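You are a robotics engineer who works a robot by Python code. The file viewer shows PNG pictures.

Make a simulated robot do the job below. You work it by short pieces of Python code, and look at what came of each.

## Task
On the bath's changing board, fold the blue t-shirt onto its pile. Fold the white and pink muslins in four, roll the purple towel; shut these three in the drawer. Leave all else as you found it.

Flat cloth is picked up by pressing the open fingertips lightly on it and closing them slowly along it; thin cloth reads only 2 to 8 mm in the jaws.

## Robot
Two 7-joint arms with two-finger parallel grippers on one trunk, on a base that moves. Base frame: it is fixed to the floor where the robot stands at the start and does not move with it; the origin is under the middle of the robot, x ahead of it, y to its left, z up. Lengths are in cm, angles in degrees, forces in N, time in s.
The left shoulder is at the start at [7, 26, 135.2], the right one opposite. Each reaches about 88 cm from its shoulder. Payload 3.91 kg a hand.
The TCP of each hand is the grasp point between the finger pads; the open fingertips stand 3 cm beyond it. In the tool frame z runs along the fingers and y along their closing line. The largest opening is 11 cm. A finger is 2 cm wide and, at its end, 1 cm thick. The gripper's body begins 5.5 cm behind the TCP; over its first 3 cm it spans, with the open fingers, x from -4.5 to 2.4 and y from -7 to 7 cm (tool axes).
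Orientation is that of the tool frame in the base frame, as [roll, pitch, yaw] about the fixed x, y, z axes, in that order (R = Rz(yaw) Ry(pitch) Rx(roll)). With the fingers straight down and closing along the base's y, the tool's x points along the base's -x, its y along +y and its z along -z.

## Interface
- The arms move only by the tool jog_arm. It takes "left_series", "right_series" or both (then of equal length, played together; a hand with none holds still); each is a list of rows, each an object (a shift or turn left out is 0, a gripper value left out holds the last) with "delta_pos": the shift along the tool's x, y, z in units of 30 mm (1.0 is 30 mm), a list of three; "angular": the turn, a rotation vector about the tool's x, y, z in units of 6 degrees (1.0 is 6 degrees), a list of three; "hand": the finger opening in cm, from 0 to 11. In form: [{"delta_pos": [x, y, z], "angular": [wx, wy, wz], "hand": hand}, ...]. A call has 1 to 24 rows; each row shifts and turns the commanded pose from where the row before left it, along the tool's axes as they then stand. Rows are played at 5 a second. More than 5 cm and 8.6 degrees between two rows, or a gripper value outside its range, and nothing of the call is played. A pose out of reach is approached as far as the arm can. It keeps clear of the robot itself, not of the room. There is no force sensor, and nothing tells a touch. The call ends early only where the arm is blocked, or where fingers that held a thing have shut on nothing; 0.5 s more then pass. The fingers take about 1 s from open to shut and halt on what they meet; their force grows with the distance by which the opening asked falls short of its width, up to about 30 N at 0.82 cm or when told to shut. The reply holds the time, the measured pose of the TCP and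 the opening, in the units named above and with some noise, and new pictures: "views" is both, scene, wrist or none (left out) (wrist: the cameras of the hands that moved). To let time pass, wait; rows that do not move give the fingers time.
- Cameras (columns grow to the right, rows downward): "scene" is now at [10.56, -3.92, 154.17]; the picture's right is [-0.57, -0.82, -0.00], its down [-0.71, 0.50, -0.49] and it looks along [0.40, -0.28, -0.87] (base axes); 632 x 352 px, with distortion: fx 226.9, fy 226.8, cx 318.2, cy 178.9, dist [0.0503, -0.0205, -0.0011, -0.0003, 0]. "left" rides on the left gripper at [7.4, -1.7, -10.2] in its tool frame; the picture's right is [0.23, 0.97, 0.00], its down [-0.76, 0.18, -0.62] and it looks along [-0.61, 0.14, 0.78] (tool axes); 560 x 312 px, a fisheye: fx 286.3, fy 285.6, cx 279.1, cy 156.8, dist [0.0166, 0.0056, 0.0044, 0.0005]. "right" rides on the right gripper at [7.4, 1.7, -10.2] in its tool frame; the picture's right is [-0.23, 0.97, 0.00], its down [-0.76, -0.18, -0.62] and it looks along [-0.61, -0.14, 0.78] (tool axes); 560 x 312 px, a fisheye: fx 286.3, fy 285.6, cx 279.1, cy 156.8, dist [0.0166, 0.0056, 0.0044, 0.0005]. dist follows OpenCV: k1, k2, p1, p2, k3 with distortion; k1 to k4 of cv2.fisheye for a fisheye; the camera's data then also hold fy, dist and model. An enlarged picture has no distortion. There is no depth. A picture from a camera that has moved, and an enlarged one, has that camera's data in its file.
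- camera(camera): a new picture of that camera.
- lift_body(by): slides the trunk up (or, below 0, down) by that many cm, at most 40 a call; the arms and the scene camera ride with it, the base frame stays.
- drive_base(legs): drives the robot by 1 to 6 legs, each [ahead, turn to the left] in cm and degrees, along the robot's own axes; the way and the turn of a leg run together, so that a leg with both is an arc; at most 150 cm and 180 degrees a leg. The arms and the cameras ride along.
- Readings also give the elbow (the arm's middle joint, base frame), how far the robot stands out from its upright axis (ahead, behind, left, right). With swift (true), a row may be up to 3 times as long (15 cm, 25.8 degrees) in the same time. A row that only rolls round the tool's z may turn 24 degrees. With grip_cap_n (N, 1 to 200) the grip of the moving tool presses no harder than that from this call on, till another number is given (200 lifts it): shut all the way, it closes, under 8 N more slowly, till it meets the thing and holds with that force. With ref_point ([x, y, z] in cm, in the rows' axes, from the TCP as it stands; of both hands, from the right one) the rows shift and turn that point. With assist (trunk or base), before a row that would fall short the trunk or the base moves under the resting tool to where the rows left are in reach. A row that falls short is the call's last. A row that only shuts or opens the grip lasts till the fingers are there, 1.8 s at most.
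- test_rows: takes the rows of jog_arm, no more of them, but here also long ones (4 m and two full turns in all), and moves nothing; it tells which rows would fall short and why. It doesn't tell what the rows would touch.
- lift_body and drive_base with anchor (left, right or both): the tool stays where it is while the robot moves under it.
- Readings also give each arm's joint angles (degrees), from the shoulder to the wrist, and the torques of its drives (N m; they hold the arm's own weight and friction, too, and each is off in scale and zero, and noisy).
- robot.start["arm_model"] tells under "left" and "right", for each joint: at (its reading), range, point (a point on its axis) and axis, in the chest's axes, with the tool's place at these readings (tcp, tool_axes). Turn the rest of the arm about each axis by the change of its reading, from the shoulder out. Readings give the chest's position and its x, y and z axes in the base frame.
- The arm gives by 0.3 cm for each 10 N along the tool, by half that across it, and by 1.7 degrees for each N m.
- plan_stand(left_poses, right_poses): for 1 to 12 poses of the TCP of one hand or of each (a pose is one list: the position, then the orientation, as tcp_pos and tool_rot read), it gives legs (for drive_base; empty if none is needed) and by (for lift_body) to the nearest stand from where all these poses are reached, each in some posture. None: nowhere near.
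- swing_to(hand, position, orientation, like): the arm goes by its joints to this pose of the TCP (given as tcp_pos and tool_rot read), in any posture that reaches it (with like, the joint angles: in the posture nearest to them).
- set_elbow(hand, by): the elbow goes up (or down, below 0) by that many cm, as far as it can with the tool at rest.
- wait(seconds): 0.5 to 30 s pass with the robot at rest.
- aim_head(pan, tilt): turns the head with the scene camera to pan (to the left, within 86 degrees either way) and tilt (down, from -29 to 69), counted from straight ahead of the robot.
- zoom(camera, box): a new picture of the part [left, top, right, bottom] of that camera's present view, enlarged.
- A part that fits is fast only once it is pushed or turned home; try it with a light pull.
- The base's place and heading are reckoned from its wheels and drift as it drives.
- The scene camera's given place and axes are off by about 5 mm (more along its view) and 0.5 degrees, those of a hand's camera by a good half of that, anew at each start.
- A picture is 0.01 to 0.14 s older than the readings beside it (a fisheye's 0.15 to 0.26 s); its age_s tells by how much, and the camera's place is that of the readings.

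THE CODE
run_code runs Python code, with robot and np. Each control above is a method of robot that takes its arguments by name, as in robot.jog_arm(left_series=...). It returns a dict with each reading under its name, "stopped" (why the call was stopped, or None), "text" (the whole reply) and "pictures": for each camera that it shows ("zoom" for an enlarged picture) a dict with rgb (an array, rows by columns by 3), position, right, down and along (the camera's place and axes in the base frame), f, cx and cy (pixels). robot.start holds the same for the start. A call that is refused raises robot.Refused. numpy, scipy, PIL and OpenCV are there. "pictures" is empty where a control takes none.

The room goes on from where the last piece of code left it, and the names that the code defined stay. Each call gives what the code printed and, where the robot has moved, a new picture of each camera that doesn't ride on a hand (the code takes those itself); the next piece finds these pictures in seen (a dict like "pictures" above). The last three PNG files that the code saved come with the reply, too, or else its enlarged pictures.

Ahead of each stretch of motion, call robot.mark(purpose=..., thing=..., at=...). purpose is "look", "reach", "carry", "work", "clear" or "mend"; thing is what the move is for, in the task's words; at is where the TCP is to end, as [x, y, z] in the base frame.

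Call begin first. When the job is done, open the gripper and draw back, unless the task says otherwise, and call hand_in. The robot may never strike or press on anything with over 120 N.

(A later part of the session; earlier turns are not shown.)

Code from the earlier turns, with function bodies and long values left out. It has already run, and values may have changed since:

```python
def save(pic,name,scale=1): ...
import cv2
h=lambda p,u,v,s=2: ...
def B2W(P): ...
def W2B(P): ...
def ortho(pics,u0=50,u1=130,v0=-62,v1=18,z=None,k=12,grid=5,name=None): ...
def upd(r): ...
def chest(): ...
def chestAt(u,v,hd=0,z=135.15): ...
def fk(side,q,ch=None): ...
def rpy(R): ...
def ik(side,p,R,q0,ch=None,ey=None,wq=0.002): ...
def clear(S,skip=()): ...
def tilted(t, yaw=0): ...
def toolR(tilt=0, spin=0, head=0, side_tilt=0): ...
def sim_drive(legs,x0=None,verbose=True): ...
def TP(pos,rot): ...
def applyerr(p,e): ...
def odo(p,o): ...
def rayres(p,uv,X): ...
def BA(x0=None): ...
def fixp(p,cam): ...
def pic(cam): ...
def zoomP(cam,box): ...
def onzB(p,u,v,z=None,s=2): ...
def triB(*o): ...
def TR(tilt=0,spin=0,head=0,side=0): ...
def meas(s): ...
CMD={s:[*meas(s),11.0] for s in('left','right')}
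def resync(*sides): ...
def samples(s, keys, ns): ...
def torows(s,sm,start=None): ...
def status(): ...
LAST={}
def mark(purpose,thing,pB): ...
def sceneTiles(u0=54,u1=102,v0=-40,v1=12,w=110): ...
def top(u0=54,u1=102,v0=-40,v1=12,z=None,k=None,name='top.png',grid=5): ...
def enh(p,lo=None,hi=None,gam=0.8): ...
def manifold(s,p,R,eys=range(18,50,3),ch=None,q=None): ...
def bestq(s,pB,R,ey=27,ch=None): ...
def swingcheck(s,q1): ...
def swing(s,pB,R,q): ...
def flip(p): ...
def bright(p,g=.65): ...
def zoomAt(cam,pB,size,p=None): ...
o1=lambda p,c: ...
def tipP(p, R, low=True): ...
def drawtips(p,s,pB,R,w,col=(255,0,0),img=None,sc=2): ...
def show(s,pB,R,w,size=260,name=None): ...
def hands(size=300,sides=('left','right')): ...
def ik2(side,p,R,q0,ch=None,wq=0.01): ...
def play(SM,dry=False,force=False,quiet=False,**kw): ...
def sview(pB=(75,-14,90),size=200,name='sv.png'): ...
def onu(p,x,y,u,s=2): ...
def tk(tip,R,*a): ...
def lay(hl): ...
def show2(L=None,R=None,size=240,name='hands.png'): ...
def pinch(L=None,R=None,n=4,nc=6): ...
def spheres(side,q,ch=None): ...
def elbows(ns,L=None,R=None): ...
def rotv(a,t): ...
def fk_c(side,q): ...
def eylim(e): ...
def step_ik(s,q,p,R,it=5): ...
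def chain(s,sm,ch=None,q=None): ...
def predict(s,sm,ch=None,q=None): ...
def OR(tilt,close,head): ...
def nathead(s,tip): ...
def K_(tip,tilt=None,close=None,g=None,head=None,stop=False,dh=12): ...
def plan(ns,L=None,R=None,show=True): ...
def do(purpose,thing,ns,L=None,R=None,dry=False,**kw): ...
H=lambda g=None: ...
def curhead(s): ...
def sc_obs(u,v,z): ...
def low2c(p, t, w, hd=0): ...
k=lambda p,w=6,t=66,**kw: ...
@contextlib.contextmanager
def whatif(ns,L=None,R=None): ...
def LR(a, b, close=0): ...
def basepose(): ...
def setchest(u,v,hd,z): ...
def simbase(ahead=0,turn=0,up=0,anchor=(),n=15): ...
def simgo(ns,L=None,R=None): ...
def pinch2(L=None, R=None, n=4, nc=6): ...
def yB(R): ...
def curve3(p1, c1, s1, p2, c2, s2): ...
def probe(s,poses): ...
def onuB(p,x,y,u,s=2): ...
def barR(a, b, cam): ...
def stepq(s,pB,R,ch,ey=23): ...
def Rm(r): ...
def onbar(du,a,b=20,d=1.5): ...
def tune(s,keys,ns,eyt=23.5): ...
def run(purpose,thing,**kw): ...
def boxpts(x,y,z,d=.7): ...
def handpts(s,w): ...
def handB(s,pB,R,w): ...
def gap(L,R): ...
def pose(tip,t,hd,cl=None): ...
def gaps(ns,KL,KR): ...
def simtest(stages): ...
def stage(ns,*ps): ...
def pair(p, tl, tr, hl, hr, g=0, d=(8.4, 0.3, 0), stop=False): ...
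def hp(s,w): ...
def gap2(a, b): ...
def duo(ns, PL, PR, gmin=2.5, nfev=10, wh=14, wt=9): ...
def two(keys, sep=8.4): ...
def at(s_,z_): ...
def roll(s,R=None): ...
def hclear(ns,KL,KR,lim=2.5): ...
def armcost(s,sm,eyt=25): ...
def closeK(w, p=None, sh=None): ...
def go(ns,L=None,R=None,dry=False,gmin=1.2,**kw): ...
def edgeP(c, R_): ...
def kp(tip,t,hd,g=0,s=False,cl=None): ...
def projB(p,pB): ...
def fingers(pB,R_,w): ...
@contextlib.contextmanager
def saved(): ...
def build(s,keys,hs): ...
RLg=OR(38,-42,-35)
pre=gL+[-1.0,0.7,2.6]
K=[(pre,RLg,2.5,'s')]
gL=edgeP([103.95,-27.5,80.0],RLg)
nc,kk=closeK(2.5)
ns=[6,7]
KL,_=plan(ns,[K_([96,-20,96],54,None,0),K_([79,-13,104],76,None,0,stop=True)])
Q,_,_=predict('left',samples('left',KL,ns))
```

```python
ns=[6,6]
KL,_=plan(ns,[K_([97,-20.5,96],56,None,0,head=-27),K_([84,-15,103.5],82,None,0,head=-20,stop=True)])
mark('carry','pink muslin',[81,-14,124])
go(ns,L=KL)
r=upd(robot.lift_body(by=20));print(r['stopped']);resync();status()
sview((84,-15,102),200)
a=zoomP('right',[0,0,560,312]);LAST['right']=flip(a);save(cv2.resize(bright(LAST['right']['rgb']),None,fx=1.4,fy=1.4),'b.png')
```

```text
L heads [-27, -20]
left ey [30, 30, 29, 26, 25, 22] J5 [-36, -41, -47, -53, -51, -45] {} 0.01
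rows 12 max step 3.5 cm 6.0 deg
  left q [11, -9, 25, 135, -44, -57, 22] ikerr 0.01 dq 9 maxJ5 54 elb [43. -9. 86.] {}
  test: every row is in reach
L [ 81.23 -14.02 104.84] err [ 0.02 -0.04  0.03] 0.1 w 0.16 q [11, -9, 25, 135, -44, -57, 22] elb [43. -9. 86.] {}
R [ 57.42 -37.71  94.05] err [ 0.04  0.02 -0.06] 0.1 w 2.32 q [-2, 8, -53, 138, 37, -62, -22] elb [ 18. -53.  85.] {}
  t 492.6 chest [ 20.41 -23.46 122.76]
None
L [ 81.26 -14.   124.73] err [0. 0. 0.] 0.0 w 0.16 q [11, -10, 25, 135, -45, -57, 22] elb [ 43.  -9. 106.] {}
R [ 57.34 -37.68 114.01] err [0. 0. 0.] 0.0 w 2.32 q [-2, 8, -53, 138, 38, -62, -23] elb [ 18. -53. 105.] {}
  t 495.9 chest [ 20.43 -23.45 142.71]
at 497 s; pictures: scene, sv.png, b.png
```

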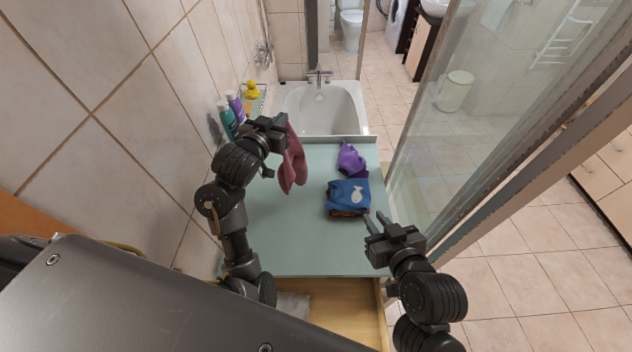

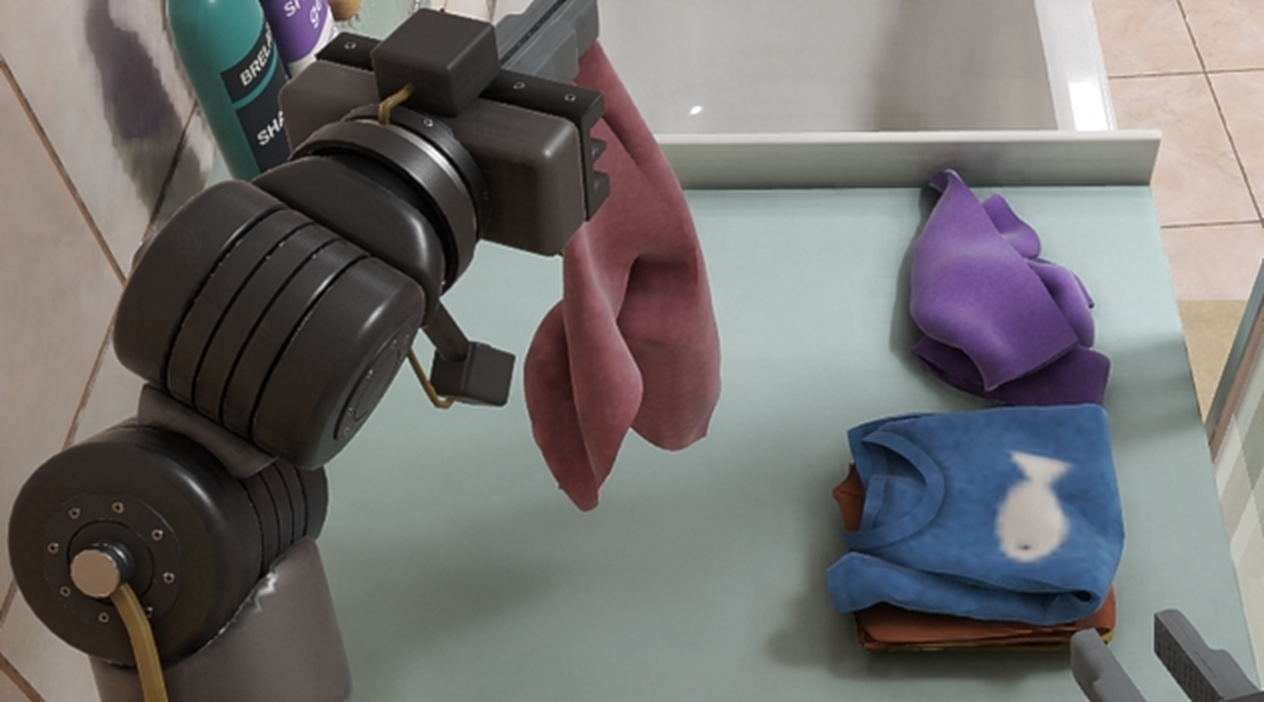

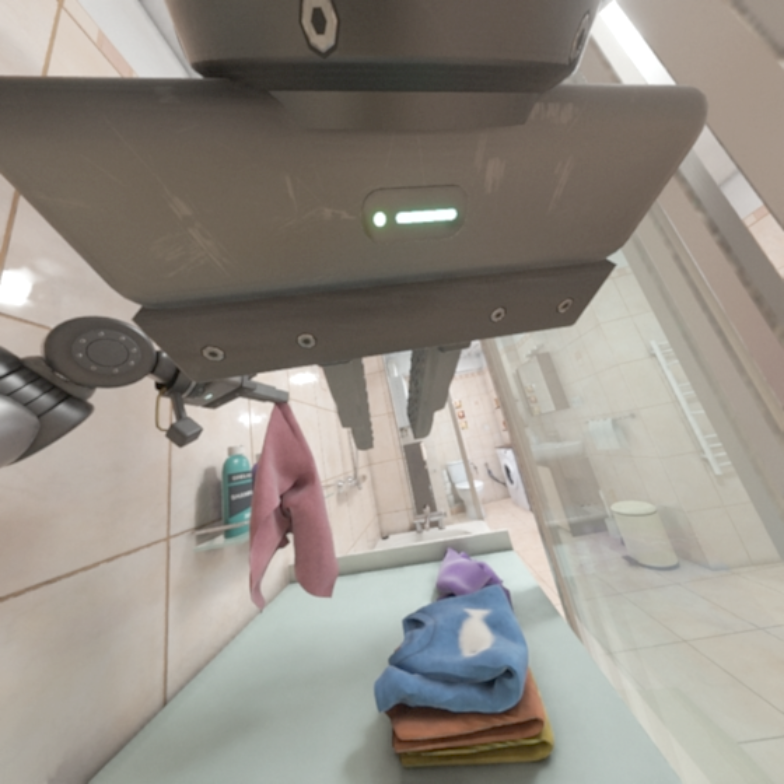

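```python
a=zoomAt('right',[85,-16,107],170);LAST['right']=a
b=zoomAt('left',[85,-16,112],300);LAST['left']=b
save(np.hstack([cv2.resize(bright(x['rgb']),None,fx=1.4,fy=1.4) for x in(a,b)]),'b.png')
sview((85,-16,104),120)
```

```text
at 497 s; pictures: b.png, sv.png
```

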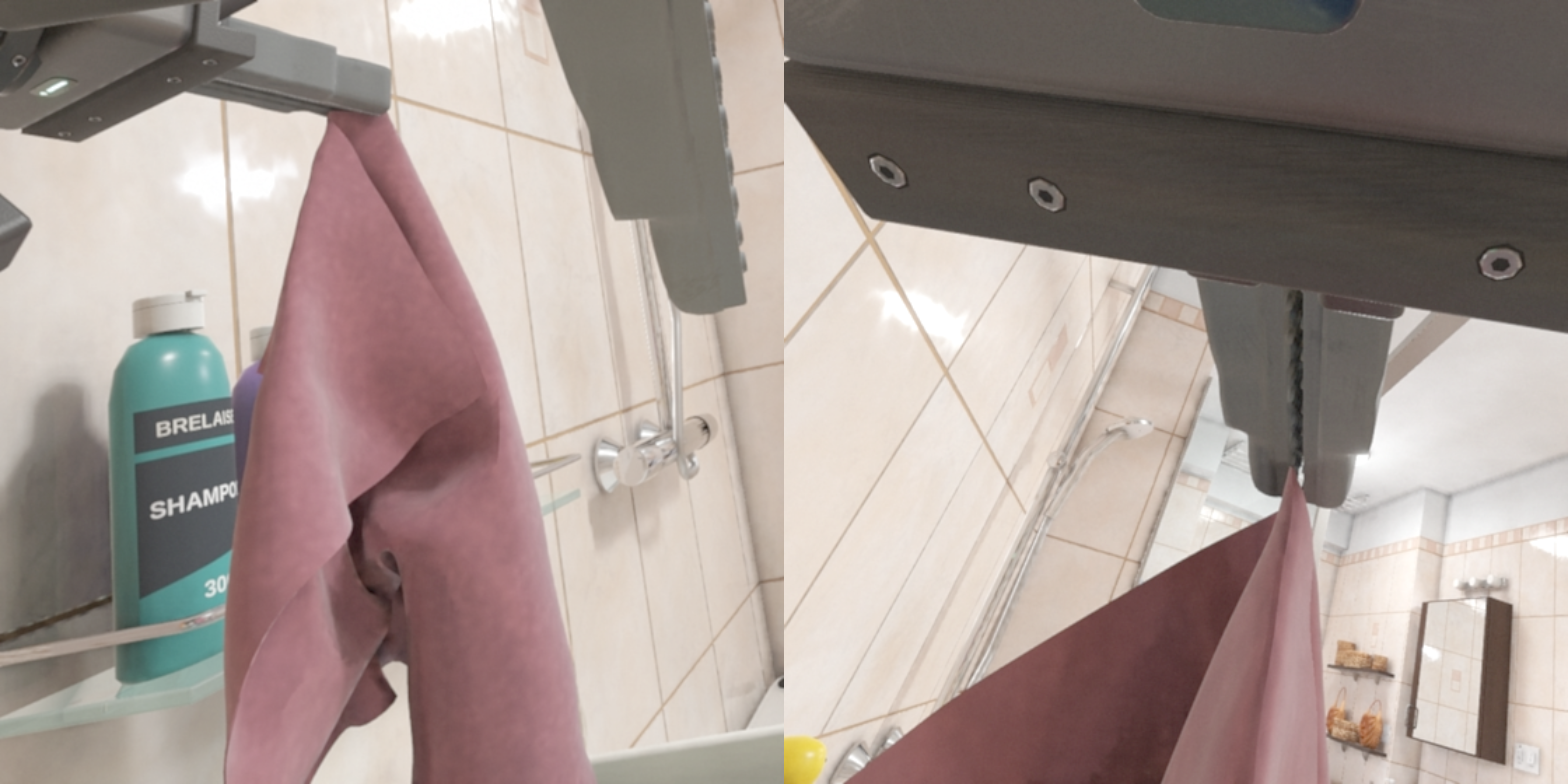

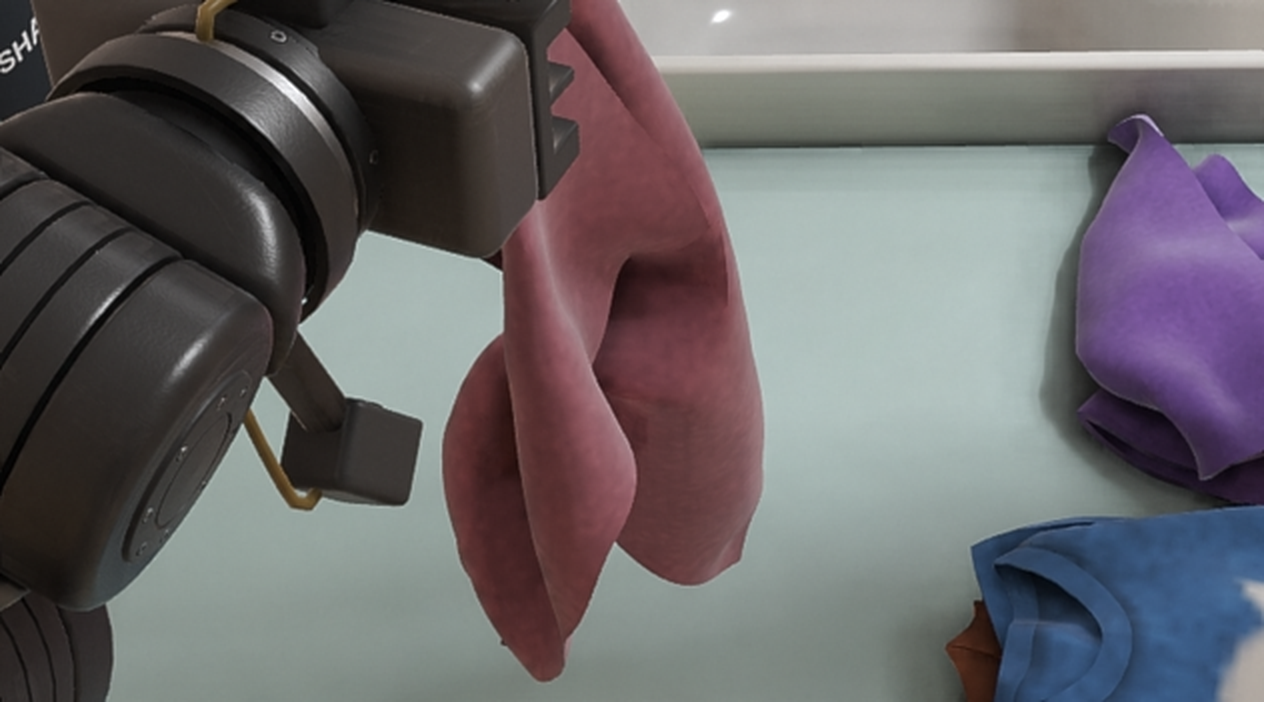

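```python
full=pic('right');print(full['rgb'].shape)
a=zoomAt('right',[85,-16,104],70);b=zoomAt('right',[85,-16,94],110)
save(np.hstack([cv2.resize(bright(x['rgb']),None,fx=1.4,fy=1.4) for x in(a,b)]),'b.png');LAST['ra'],LAST['rb']=a,b
c=zoomP('left',[0,0,560,312]);save(cv2.resize(bright(flip(c)['rgb']),None,fx=1.4,fy=1.4),'c.png')
```

```text
(312, 560, 3)
at 497 s; pictures: b.png, c.png
```

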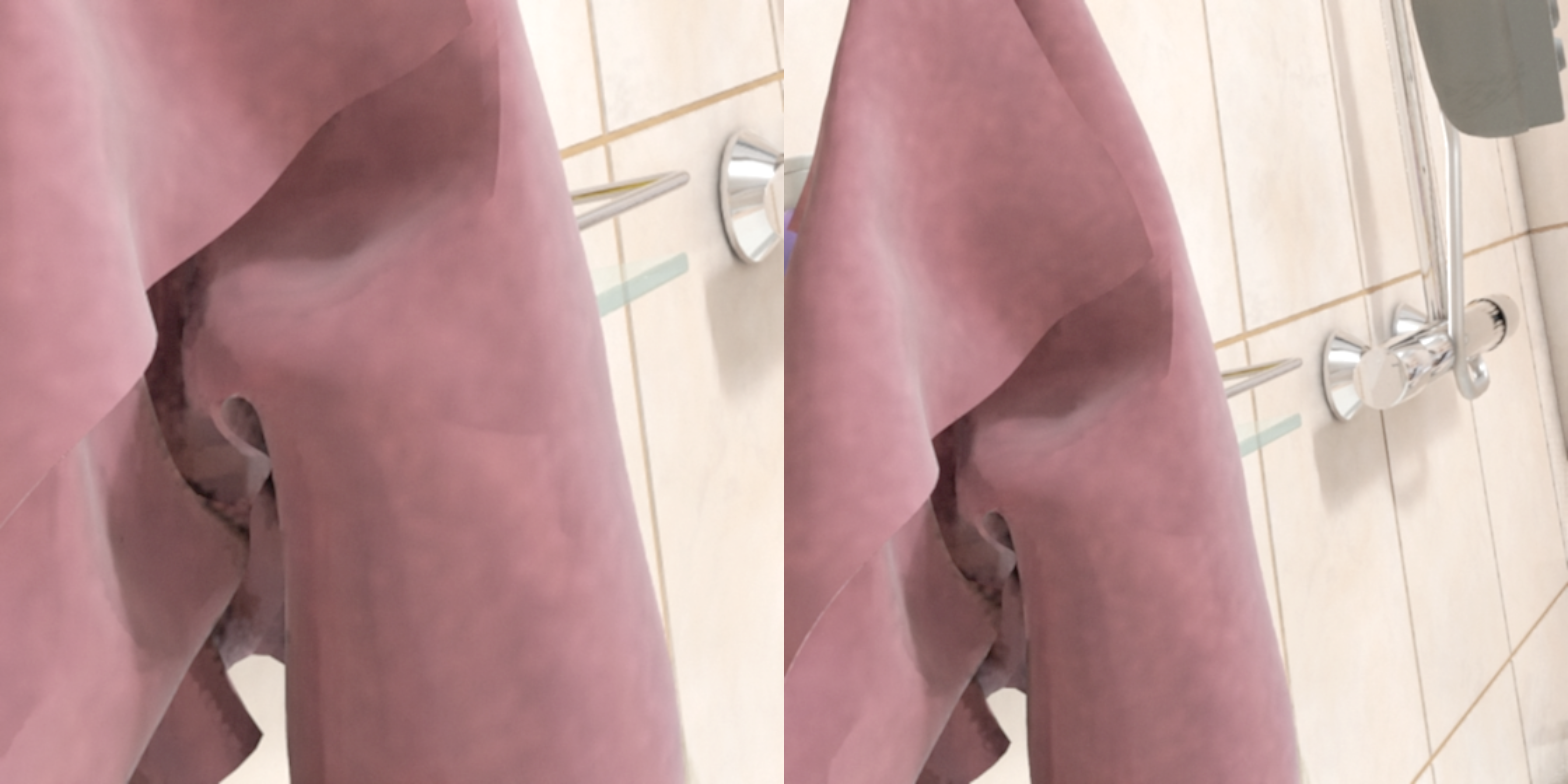

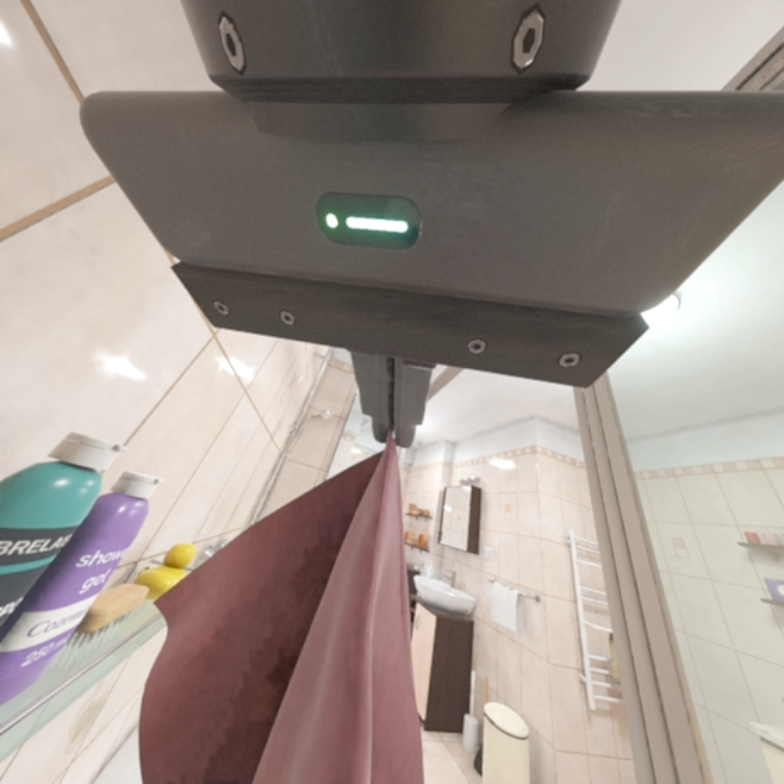

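```python
cf=flip(c);ra=LAST['right'];sv=LAST['sv']
rw=flip(zoomP('right',[0,0,560,312]))
g=np.array([84,-15,124.3])
def rep(n,*o):
    X,e=triB(*o);print(n,X,e,'dist from grip',round(float(np.linalg.norm(X-g)),1))
rep('left flap',(cf,157,603,1.4),(ra,258,368,1.4))
rep('right pt',(ra,497,398,1.4),(sv,725,230,2))
rep('left lobe',(rw,262,608,1.4),(sv,545,680,2))
rep('right lobe',(rw,331,597,1.4),(sv,742,560,2))
rep('notch',(ra,350,505,1.4),(sv,625,262,2))
rep('pucker',(ra,385,565,1.4),(sv,610,395,2))
save(cv2.resize(bright(rw['rgb'])[250:480,130:300],None,fx=4,fy=4,interpolation=cv2.INTER_CUBIC),'a.png')
d=zoomP('right',[150,0,290,78]);save(cv2.resize(bright(flip(d)['rgb']),None,fx=1.4,fy=1.4),'b.png')
```

```text
left flap [ 86.08  -7.09 114.14] [0.04 0.04] dist from grip 13.0
right pt [ 83.47 -19.43 110.94] [0.11 0.11] dist from grip 14.1
left lobe [ 77.93 -12.72  95.32] [0.17 0.17] dist from grip 29.7
right lobe [ 85.16 -18.81  92.02] [0.07 0.07] dist from grip 32.5
notch [ 82.65 -15.15 108.92] [1.66 1.66] dist from grip 15.4
pucker [ 81.13 -15.63 106.08] [0.1 0.1] dist from grip 18.5
at 497 s; pictures: a.png, b.png
```

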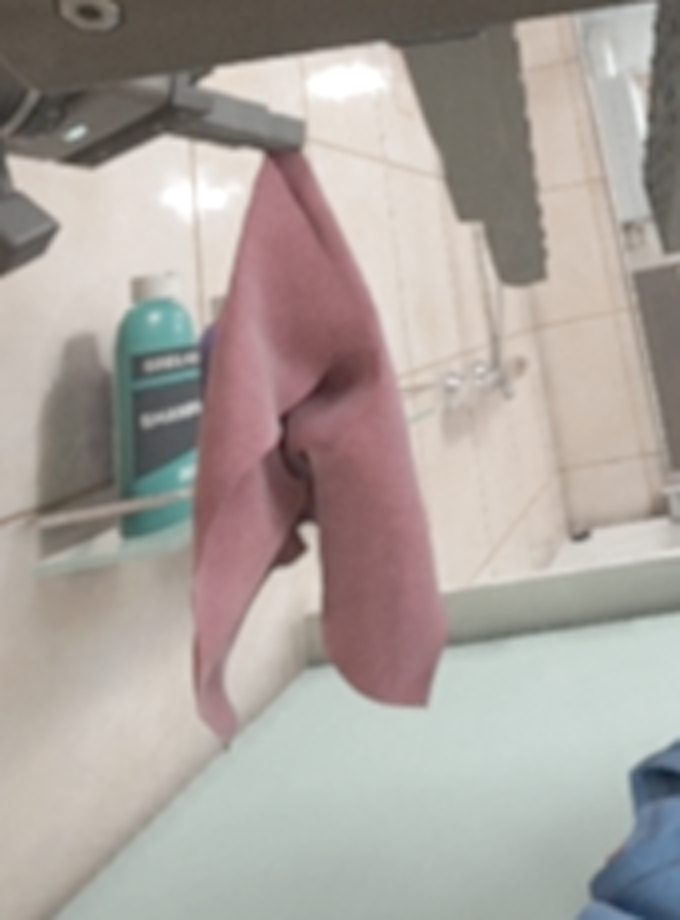

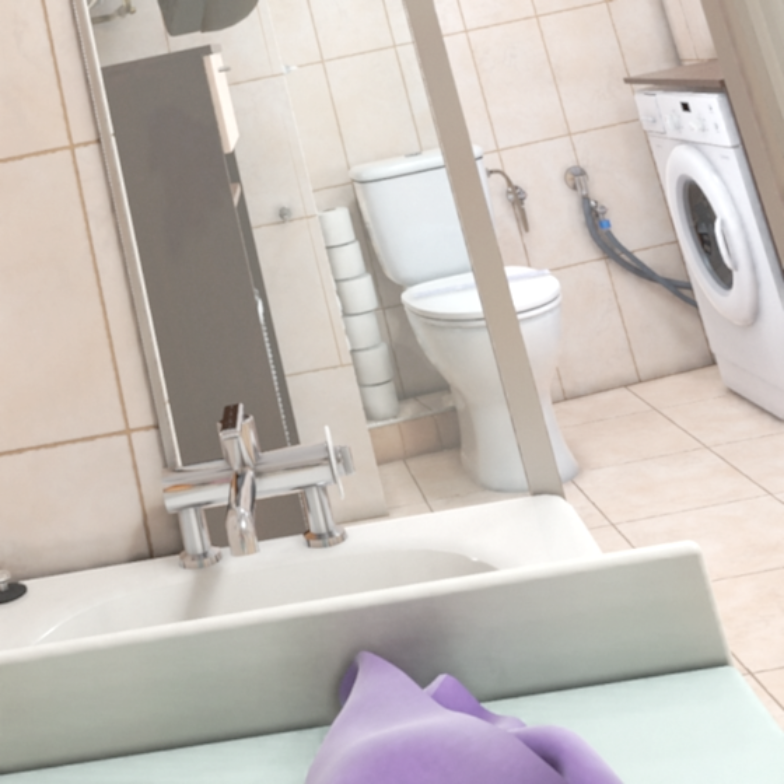

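```python
p0=W2B(CMD['left'][0]);R0_=CMD['left'][1]
offs=[(1,0,-10),(1,0,-10),(3,-1,3),(3,-1,3),(1,0,-10),(1,0,-10),(3,-1,3),(3,-1,3),(1,0,1)]
SM={'left':[(B2W(p0+np.array(o)),R0_,0.) for o in offs]}
Q,e,w=predict('left',SM['left']);print(Q.round(0),e,w)
rows=torows('left',SM['left'])
print(robot.test_rows(left_series=rows)['text'])
```

```text
[[  0. -10.  20. 122. -25. -38.   3.]
 [  0. -10.  20. 122. -25. -38.   3.]
 [ 16.  -1.  15. 132. -32. -62.  23.]
 [ 16.  -1.  15. 132. -32. -62.  23.]
 [  0.  -9.  19. 122. -25. -38.   3.]
 [  0.  -9.  19. 122. -25. -38.   3.]
 [ 16.  -1.  14. 132. -32. -62.  23.]
 [ 16.  -1.  14. 132. -32. -62.  23.]
 [ 10.  -1.  15. 134. -32. -59.  23.]] 0.00973423911399938 {}
every row is in reach
at 497 s; pictures: scene
```

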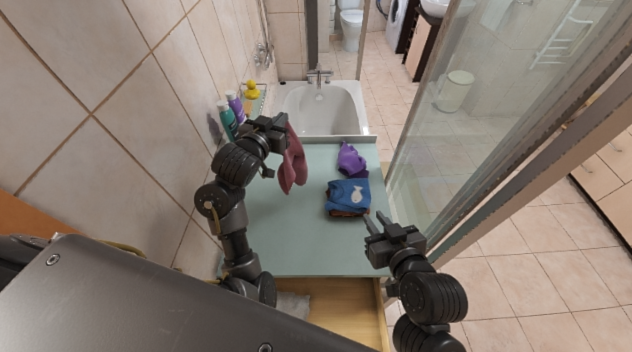

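```python
mark('work','pink muslin',p0+np.array(offs[-1]))
play(SM,swift=True,quiet=True)
sview((85,-16,102),140)
rw=flip(zoomP('right',[0,0,560,312]));LAST['rw']=rw
save(cv2.resize(bright(rw['rgb'])[250:520,100:330],None,fx=3.5,fy=3.5,interpolation=cv2.INTER_CUBIC),'a.png')
```

```text
L [ 82.12 -14.01 125.89] err [-0.15 -0.    0.16] 0.2 w 0.16 q [9, 6, 8, 134, -22, -60, 22] elb [ 45.   0. 106.] {}
R [ 57.28 -37.71 114.12] err [-0.05 -0.03  0.11] 0.1 w 2.32 q [-2, 8, -53, 138, 38, -62, -23] elb [ 19. -53. 105.] {}
  t 500.1 chest [ 20.31 -23.43 142.72]
at 502 s; pictures: scene, sv.png, a.png
```

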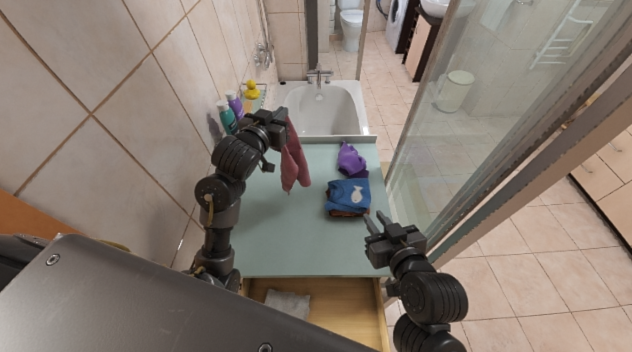

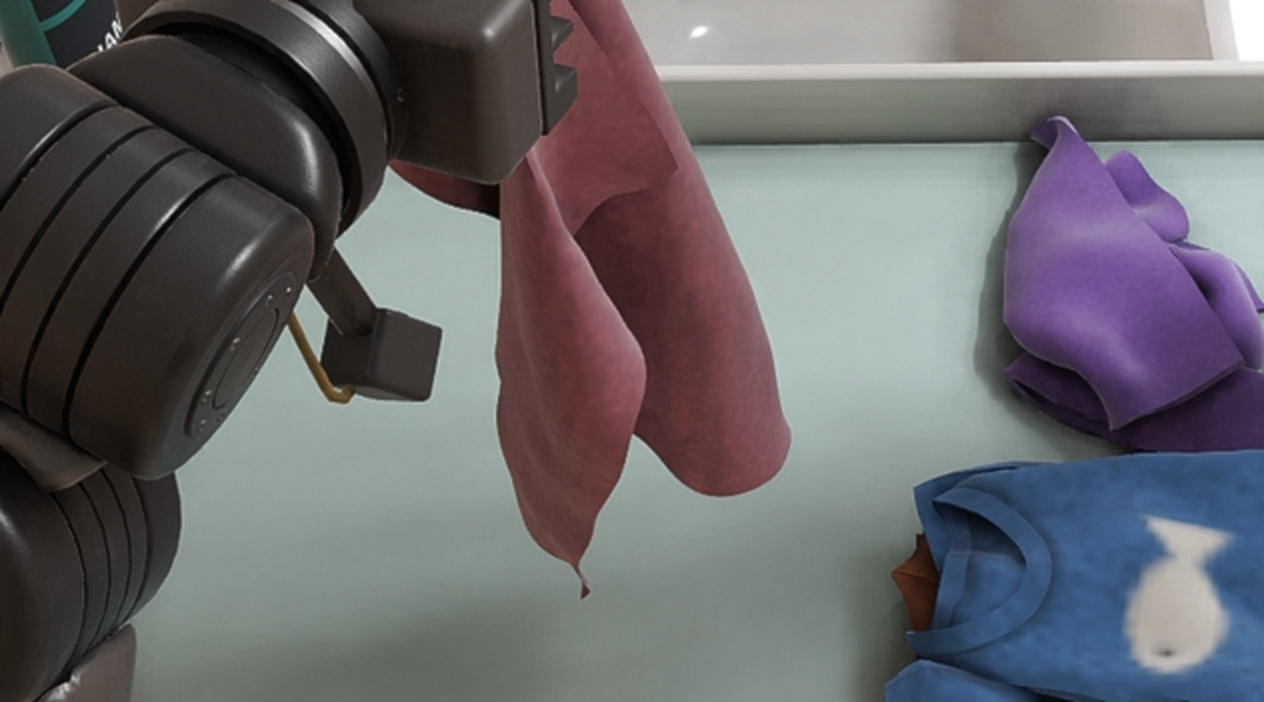

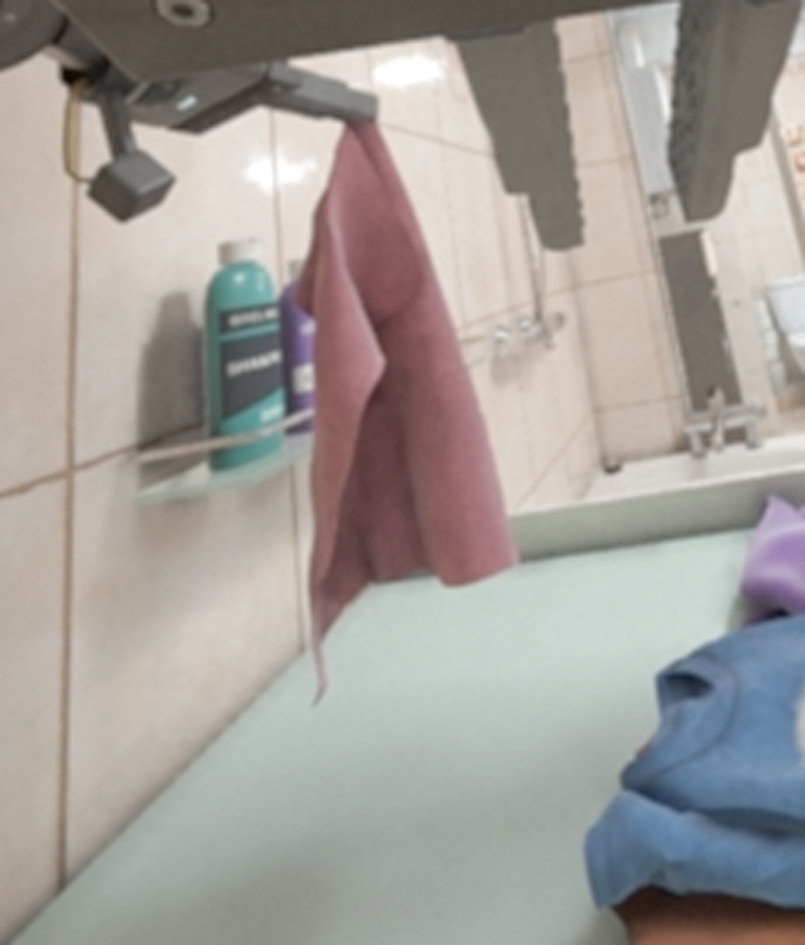

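```python
ns=[6,2,4,6]
KL,_=plan(ns,[K_([73,-19,118.5],90,None,0),K_([70,-20,112.5],90,None,0),K_([76,-16,101],72,None,0),K_([89,-7,85],44,None,0,stop=True)])
Q,_,_=predict('left',samples('left',KL,ns));print(Q[:,5].round(),Q[:,3].round())
go(ns,L=KL,dry=True)
```

```text
tilts [91, 90, 72, 45]
L heads [-27, -31, -22, -4]
left ey [29, 25, 22, 22, 22, 22, 22, 22, 24] J5 [-21, -19, -19, -21, -21, -18, -13, -5, 3] {} 0.0
[-57. -52. -47. -41. -35. -30. -24. -18. -17. -20. -25. -29. -33. -37.
 -40. -42. -43. -43.] [135. 137. 138. 139. 139. 138. 136. 132. 128. 125. 122. 118. 113. 107.
  99.  90.  83.  80.]
rows 18 max step 4.8 cm 7.3 deg
  left q [8, -3, 17, 80, 4, -43, -8] ikerr 0.00 dq 8 maxJ5 22 elb [ 43.  -5. 106.] {}
  test: every row is in reach
at 504 s; pictures: scene
```

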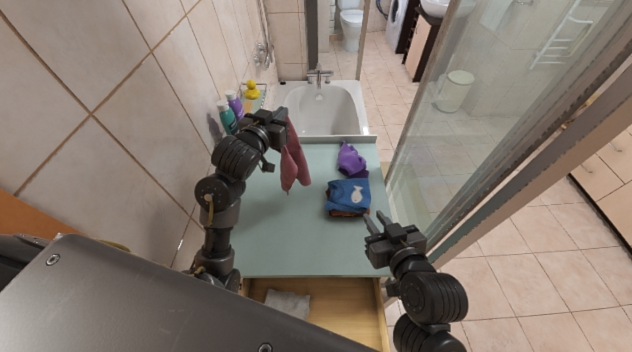

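```python
mark('carry','pink muslin',KL[-1][0])
go(ns,L=KL,quiet=True)
top(54,100,-40,10)
rw=flip(zoomP('right',[0,0,560,312]));LAST['rw']=rw
save(cv2.resize(bright(rw['rgb']),None,fx=1.5,fy=1.5,interpolation=cv2.INTER_CUBIC),'a.png')
```

```text
L [86.9  -6.73 87.83] err [-0.    0.14  0.06] 0.2 w 0.16 q [8, -3, 16, 81, 4, -43, -7] elb [ 43.  -4. 106.] {}
R [ 57.38 -37.72 114.08] err [ 0.04 -0.04  0.07] 0.0 w 2.32 q [-2, 8, -53, 138, 38, -62, -23] elb [ 19. -53. 105.] {}
  t 507.6 chest [ 20.43 -23.45 142.79]
at 508 s; pictures: scene, top.png, a.png
```

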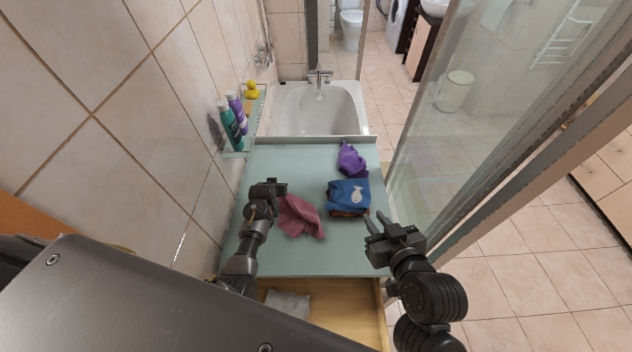

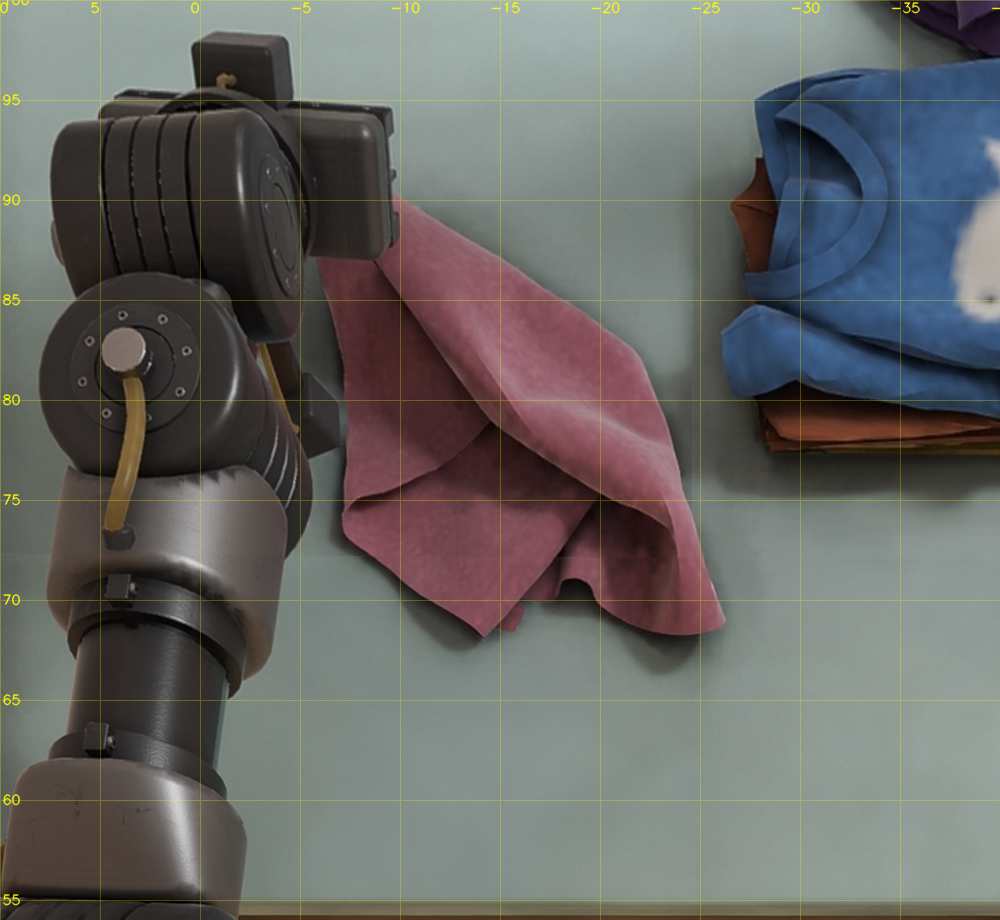

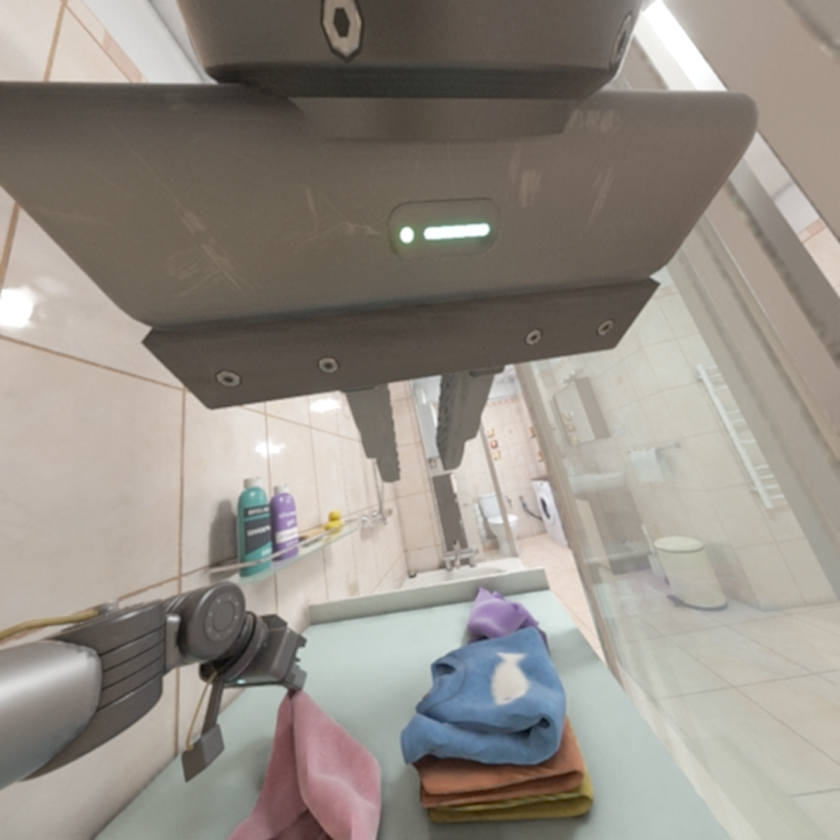

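```python
z=zoomAt('scene',[75,-17,81],75);LAST['sv']=z
save(cv2.resize(bright(z['rgb'],.8),None,fx=2,fy=2,interpolation=cv2.INTER_CUBIC),'a.png')
hands(310,('left',))
```

```text
at 508 s; pictures: a.png, hands.png
```

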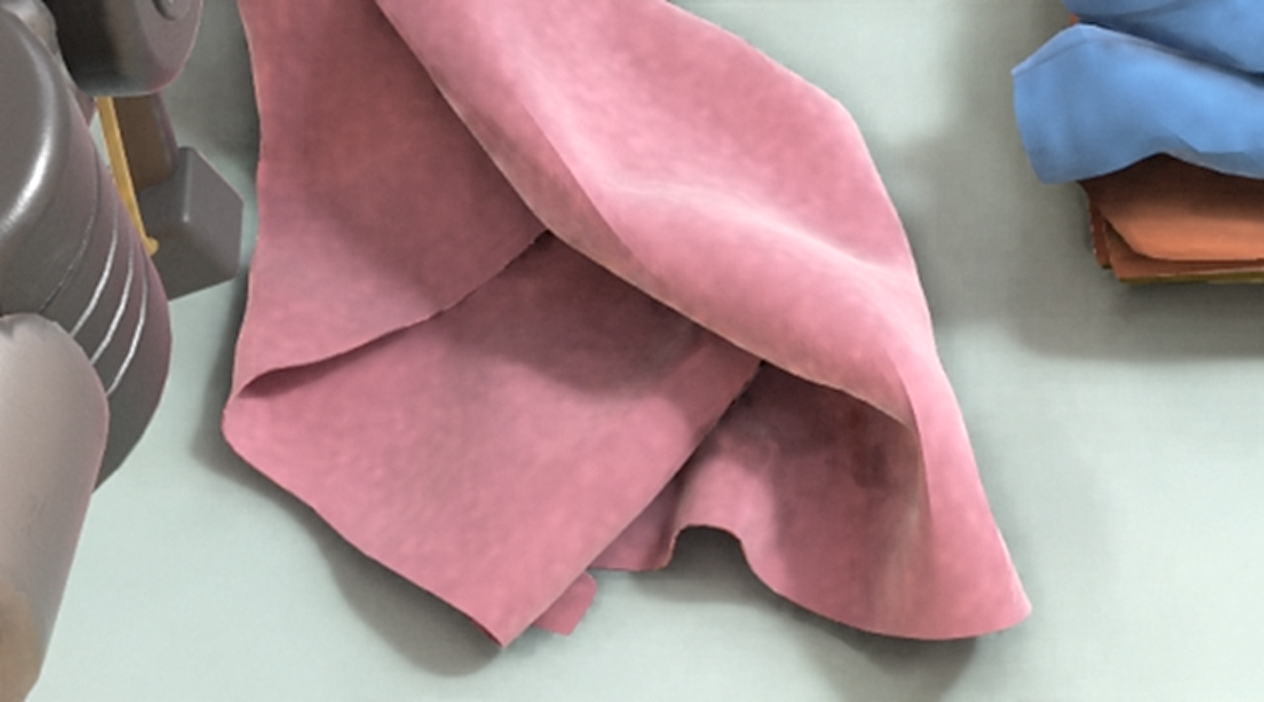

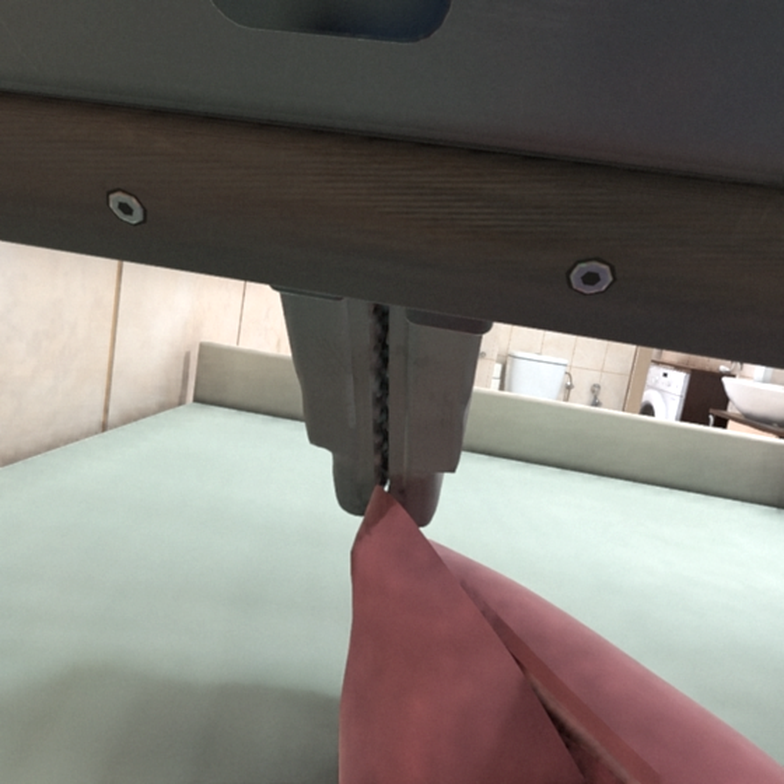

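```python
ns=[5,4]
_,KR=plan(ns,None,[K_([59,-29,96],58,None,2.5),K_([63,-20.5,84],46,None,2.5,stop=True)])
mark('reach','pink muslin',KR[-1][0])
go(ns,R=KR)
z=zoomAt('right',[71,-17,81],220);LAST['right']=z
save(cv2.resize(bright(z['rgb'],.8),None,fx=2,fy=2,interpolation=cv2.INTER_CUBIC),'a.png')
```

```text
tilts [57, 47]
R heads [18, 30]
right ey [29, 30, 28, 25, 22] J5 [37, 34, 31, 18, 7] {} 0.0
rows 9 max step 4.9 cm 5.6 deg
  right q [7, -2, -61, 80, 7, -39, 7] ikerr 0.00 dq 10 maxJ5 37 elb [ 26. -48. 106.] {}
  test: every row is in reach
L [86.85 -6.76 87.88] err [-0.05  0.11  0.11] 0.3 w 0.16 q [8, -3, 16, 81, 4, -43, -7] elb [ 43.  -4. 106.] {}
R [ 61.17 -21.56  86.84] err [0.05 0.04 0.12] 0.2 w 2.32 q [6, -3, -59, 80, 7, -39, 5] elb [ 25. -48. 105.] {}
  t 510.1 chest [ 20.39 -23.45 142.72]
at 510 s; pictures: scene, a.png
```

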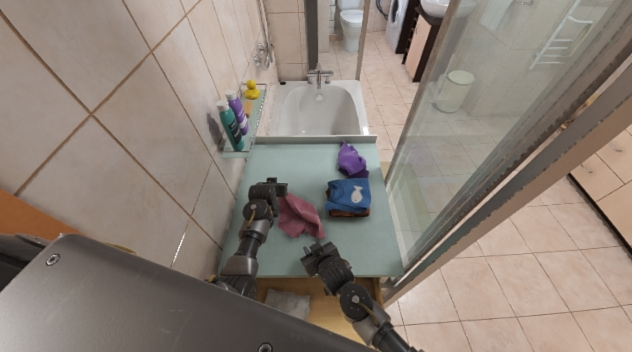

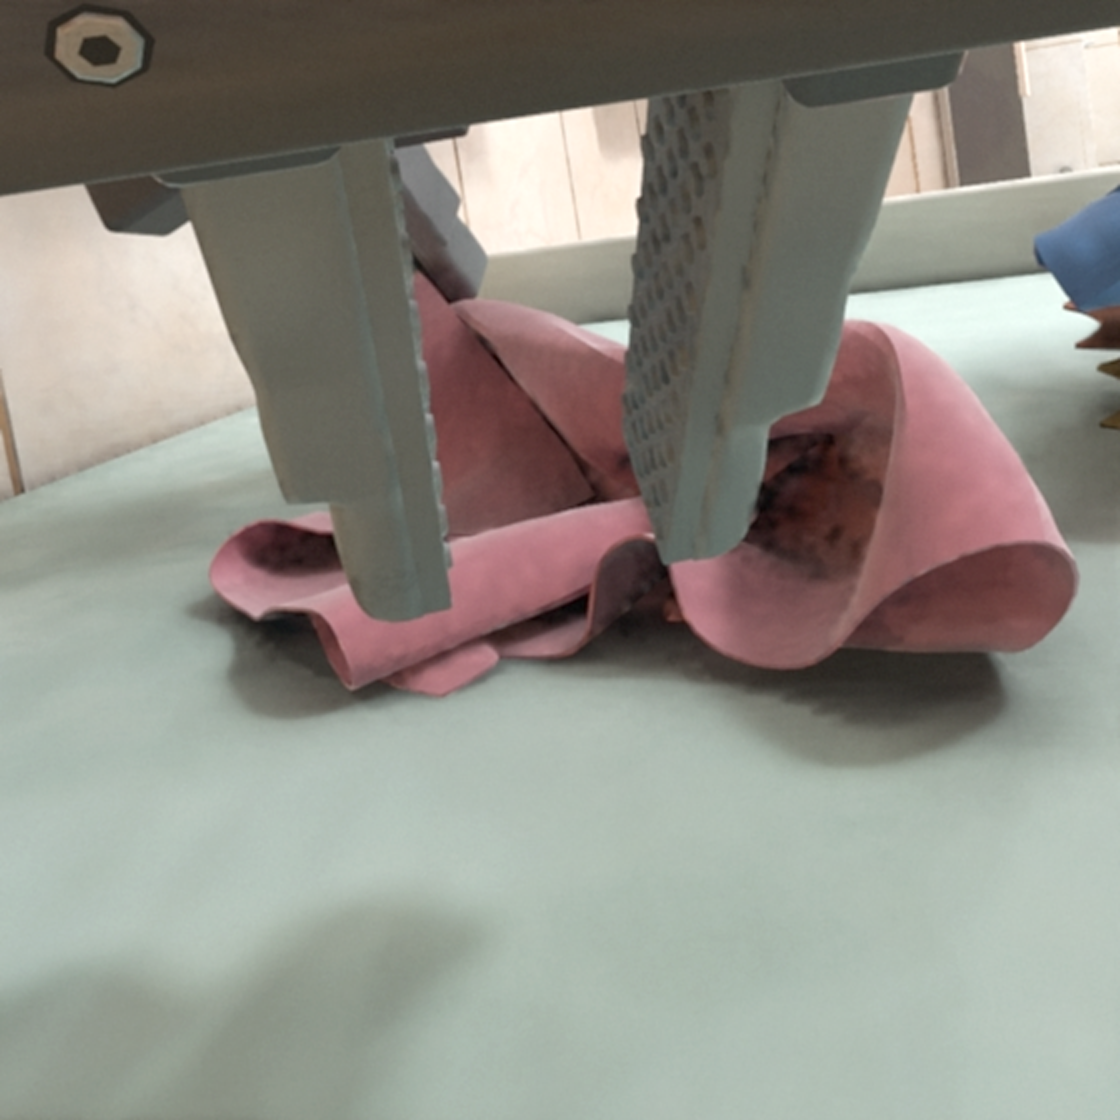

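```python
ns=[5]
KL,_=plan(ns,[K_([98,-3.5,84.5],50,None,0,head=-4,stop=True)])
hclear(ns,KL,None,6)
mark('work','pink muslin',KL[-1][0])
go(ns,L=KL)
z=zoomAt('right',[73,-15,81],220);LAST['right']=z
save(cv2.resize(bright(z['rgb'],.8),None,fx=1.6,fy=1.6,interpolation=cv2.INTER_CUBIC),'a.png')
top(54,100,-40,10)
```

```text
L heads [-4]
left ey [26, 28, 30] J5 [3, -1, -3] {'shelf': (2.4, 13)} 0.0
 hand clear {('left', 'shelf'): (2.5, 4), ('left', 'bottles'): (4.6, 4)}
rows 5 max step 2.6 cm 1.5 deg
  left q [20, 4, 20, 58, -3, -29, -4] ikerr 0.00 dq 6 maxJ5 3 elb [ 51.  -2. 108.] {'shelf': (2.4, 13)}
  test: every row is in reach
L [95.66 -3.27 87.23] err [-0.05  0.07  0.11] 0.2 w 0.16 q [20, 4, 19, 59, -2, -29, -4] elb [ 51.  -2. 108.] {'shelf': (2.3, 13), 'bottles': (3.3, 13)}
R [ 61.19 -21.54  86.81] err [0.07 0.05 0.09] 0.1 w 2.32 q [6, -3, -59, 80, 7, -39, 5] elb [ 25. -48. 105.] {}
  t 511.6 chest [ 20.4  -23.45 142.72]
at 512 s; pictures: scene, a.png, top.png
```

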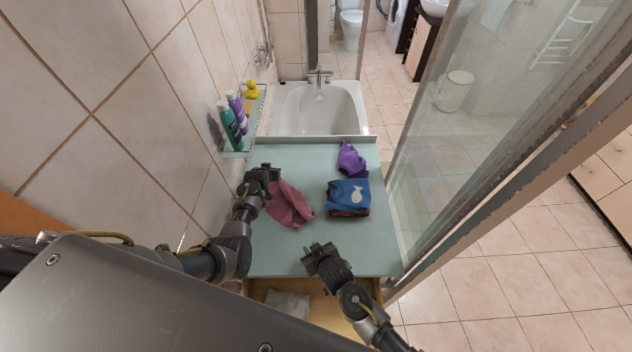

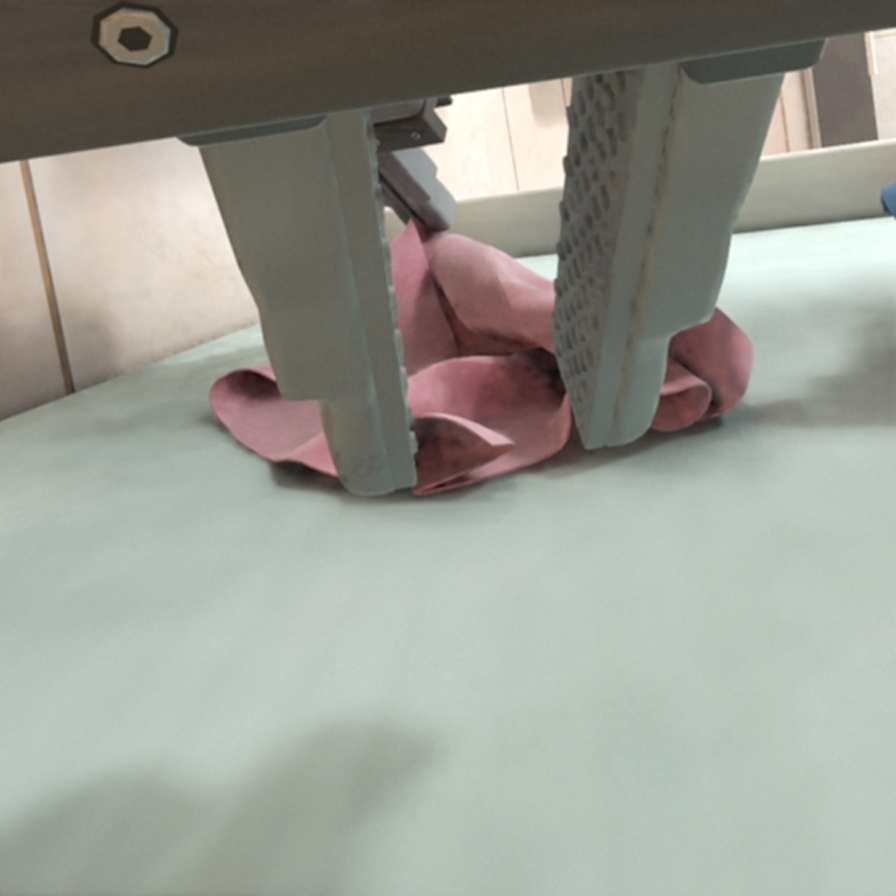

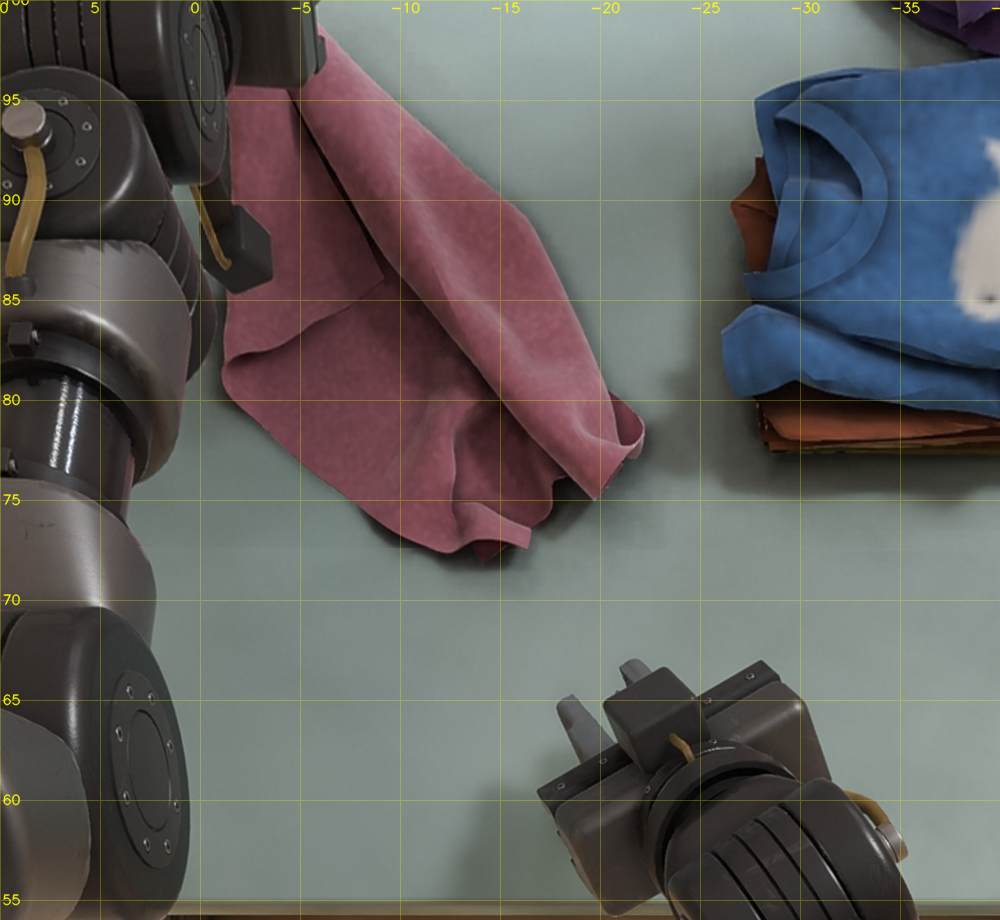

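```python
z=zoomAt('scene',[78,-15,81],54);LAST['sv']=z
save(cv2.resize(bright(z['rgb'],.8),None,fx=2,fy=2,interpolation=cv2.INTER_CUBIC),'a.png')
z=zoomAt('right',[75,-17,81],100);LAST['right']=z
save(cv2.resize(bright(z['rgb'],.75),None,fx=2,fy=2,interpolation=cv2.INTER_CUBIC),'b.png')
```

```text
at 512 s; pictures: a.png, b.png
```

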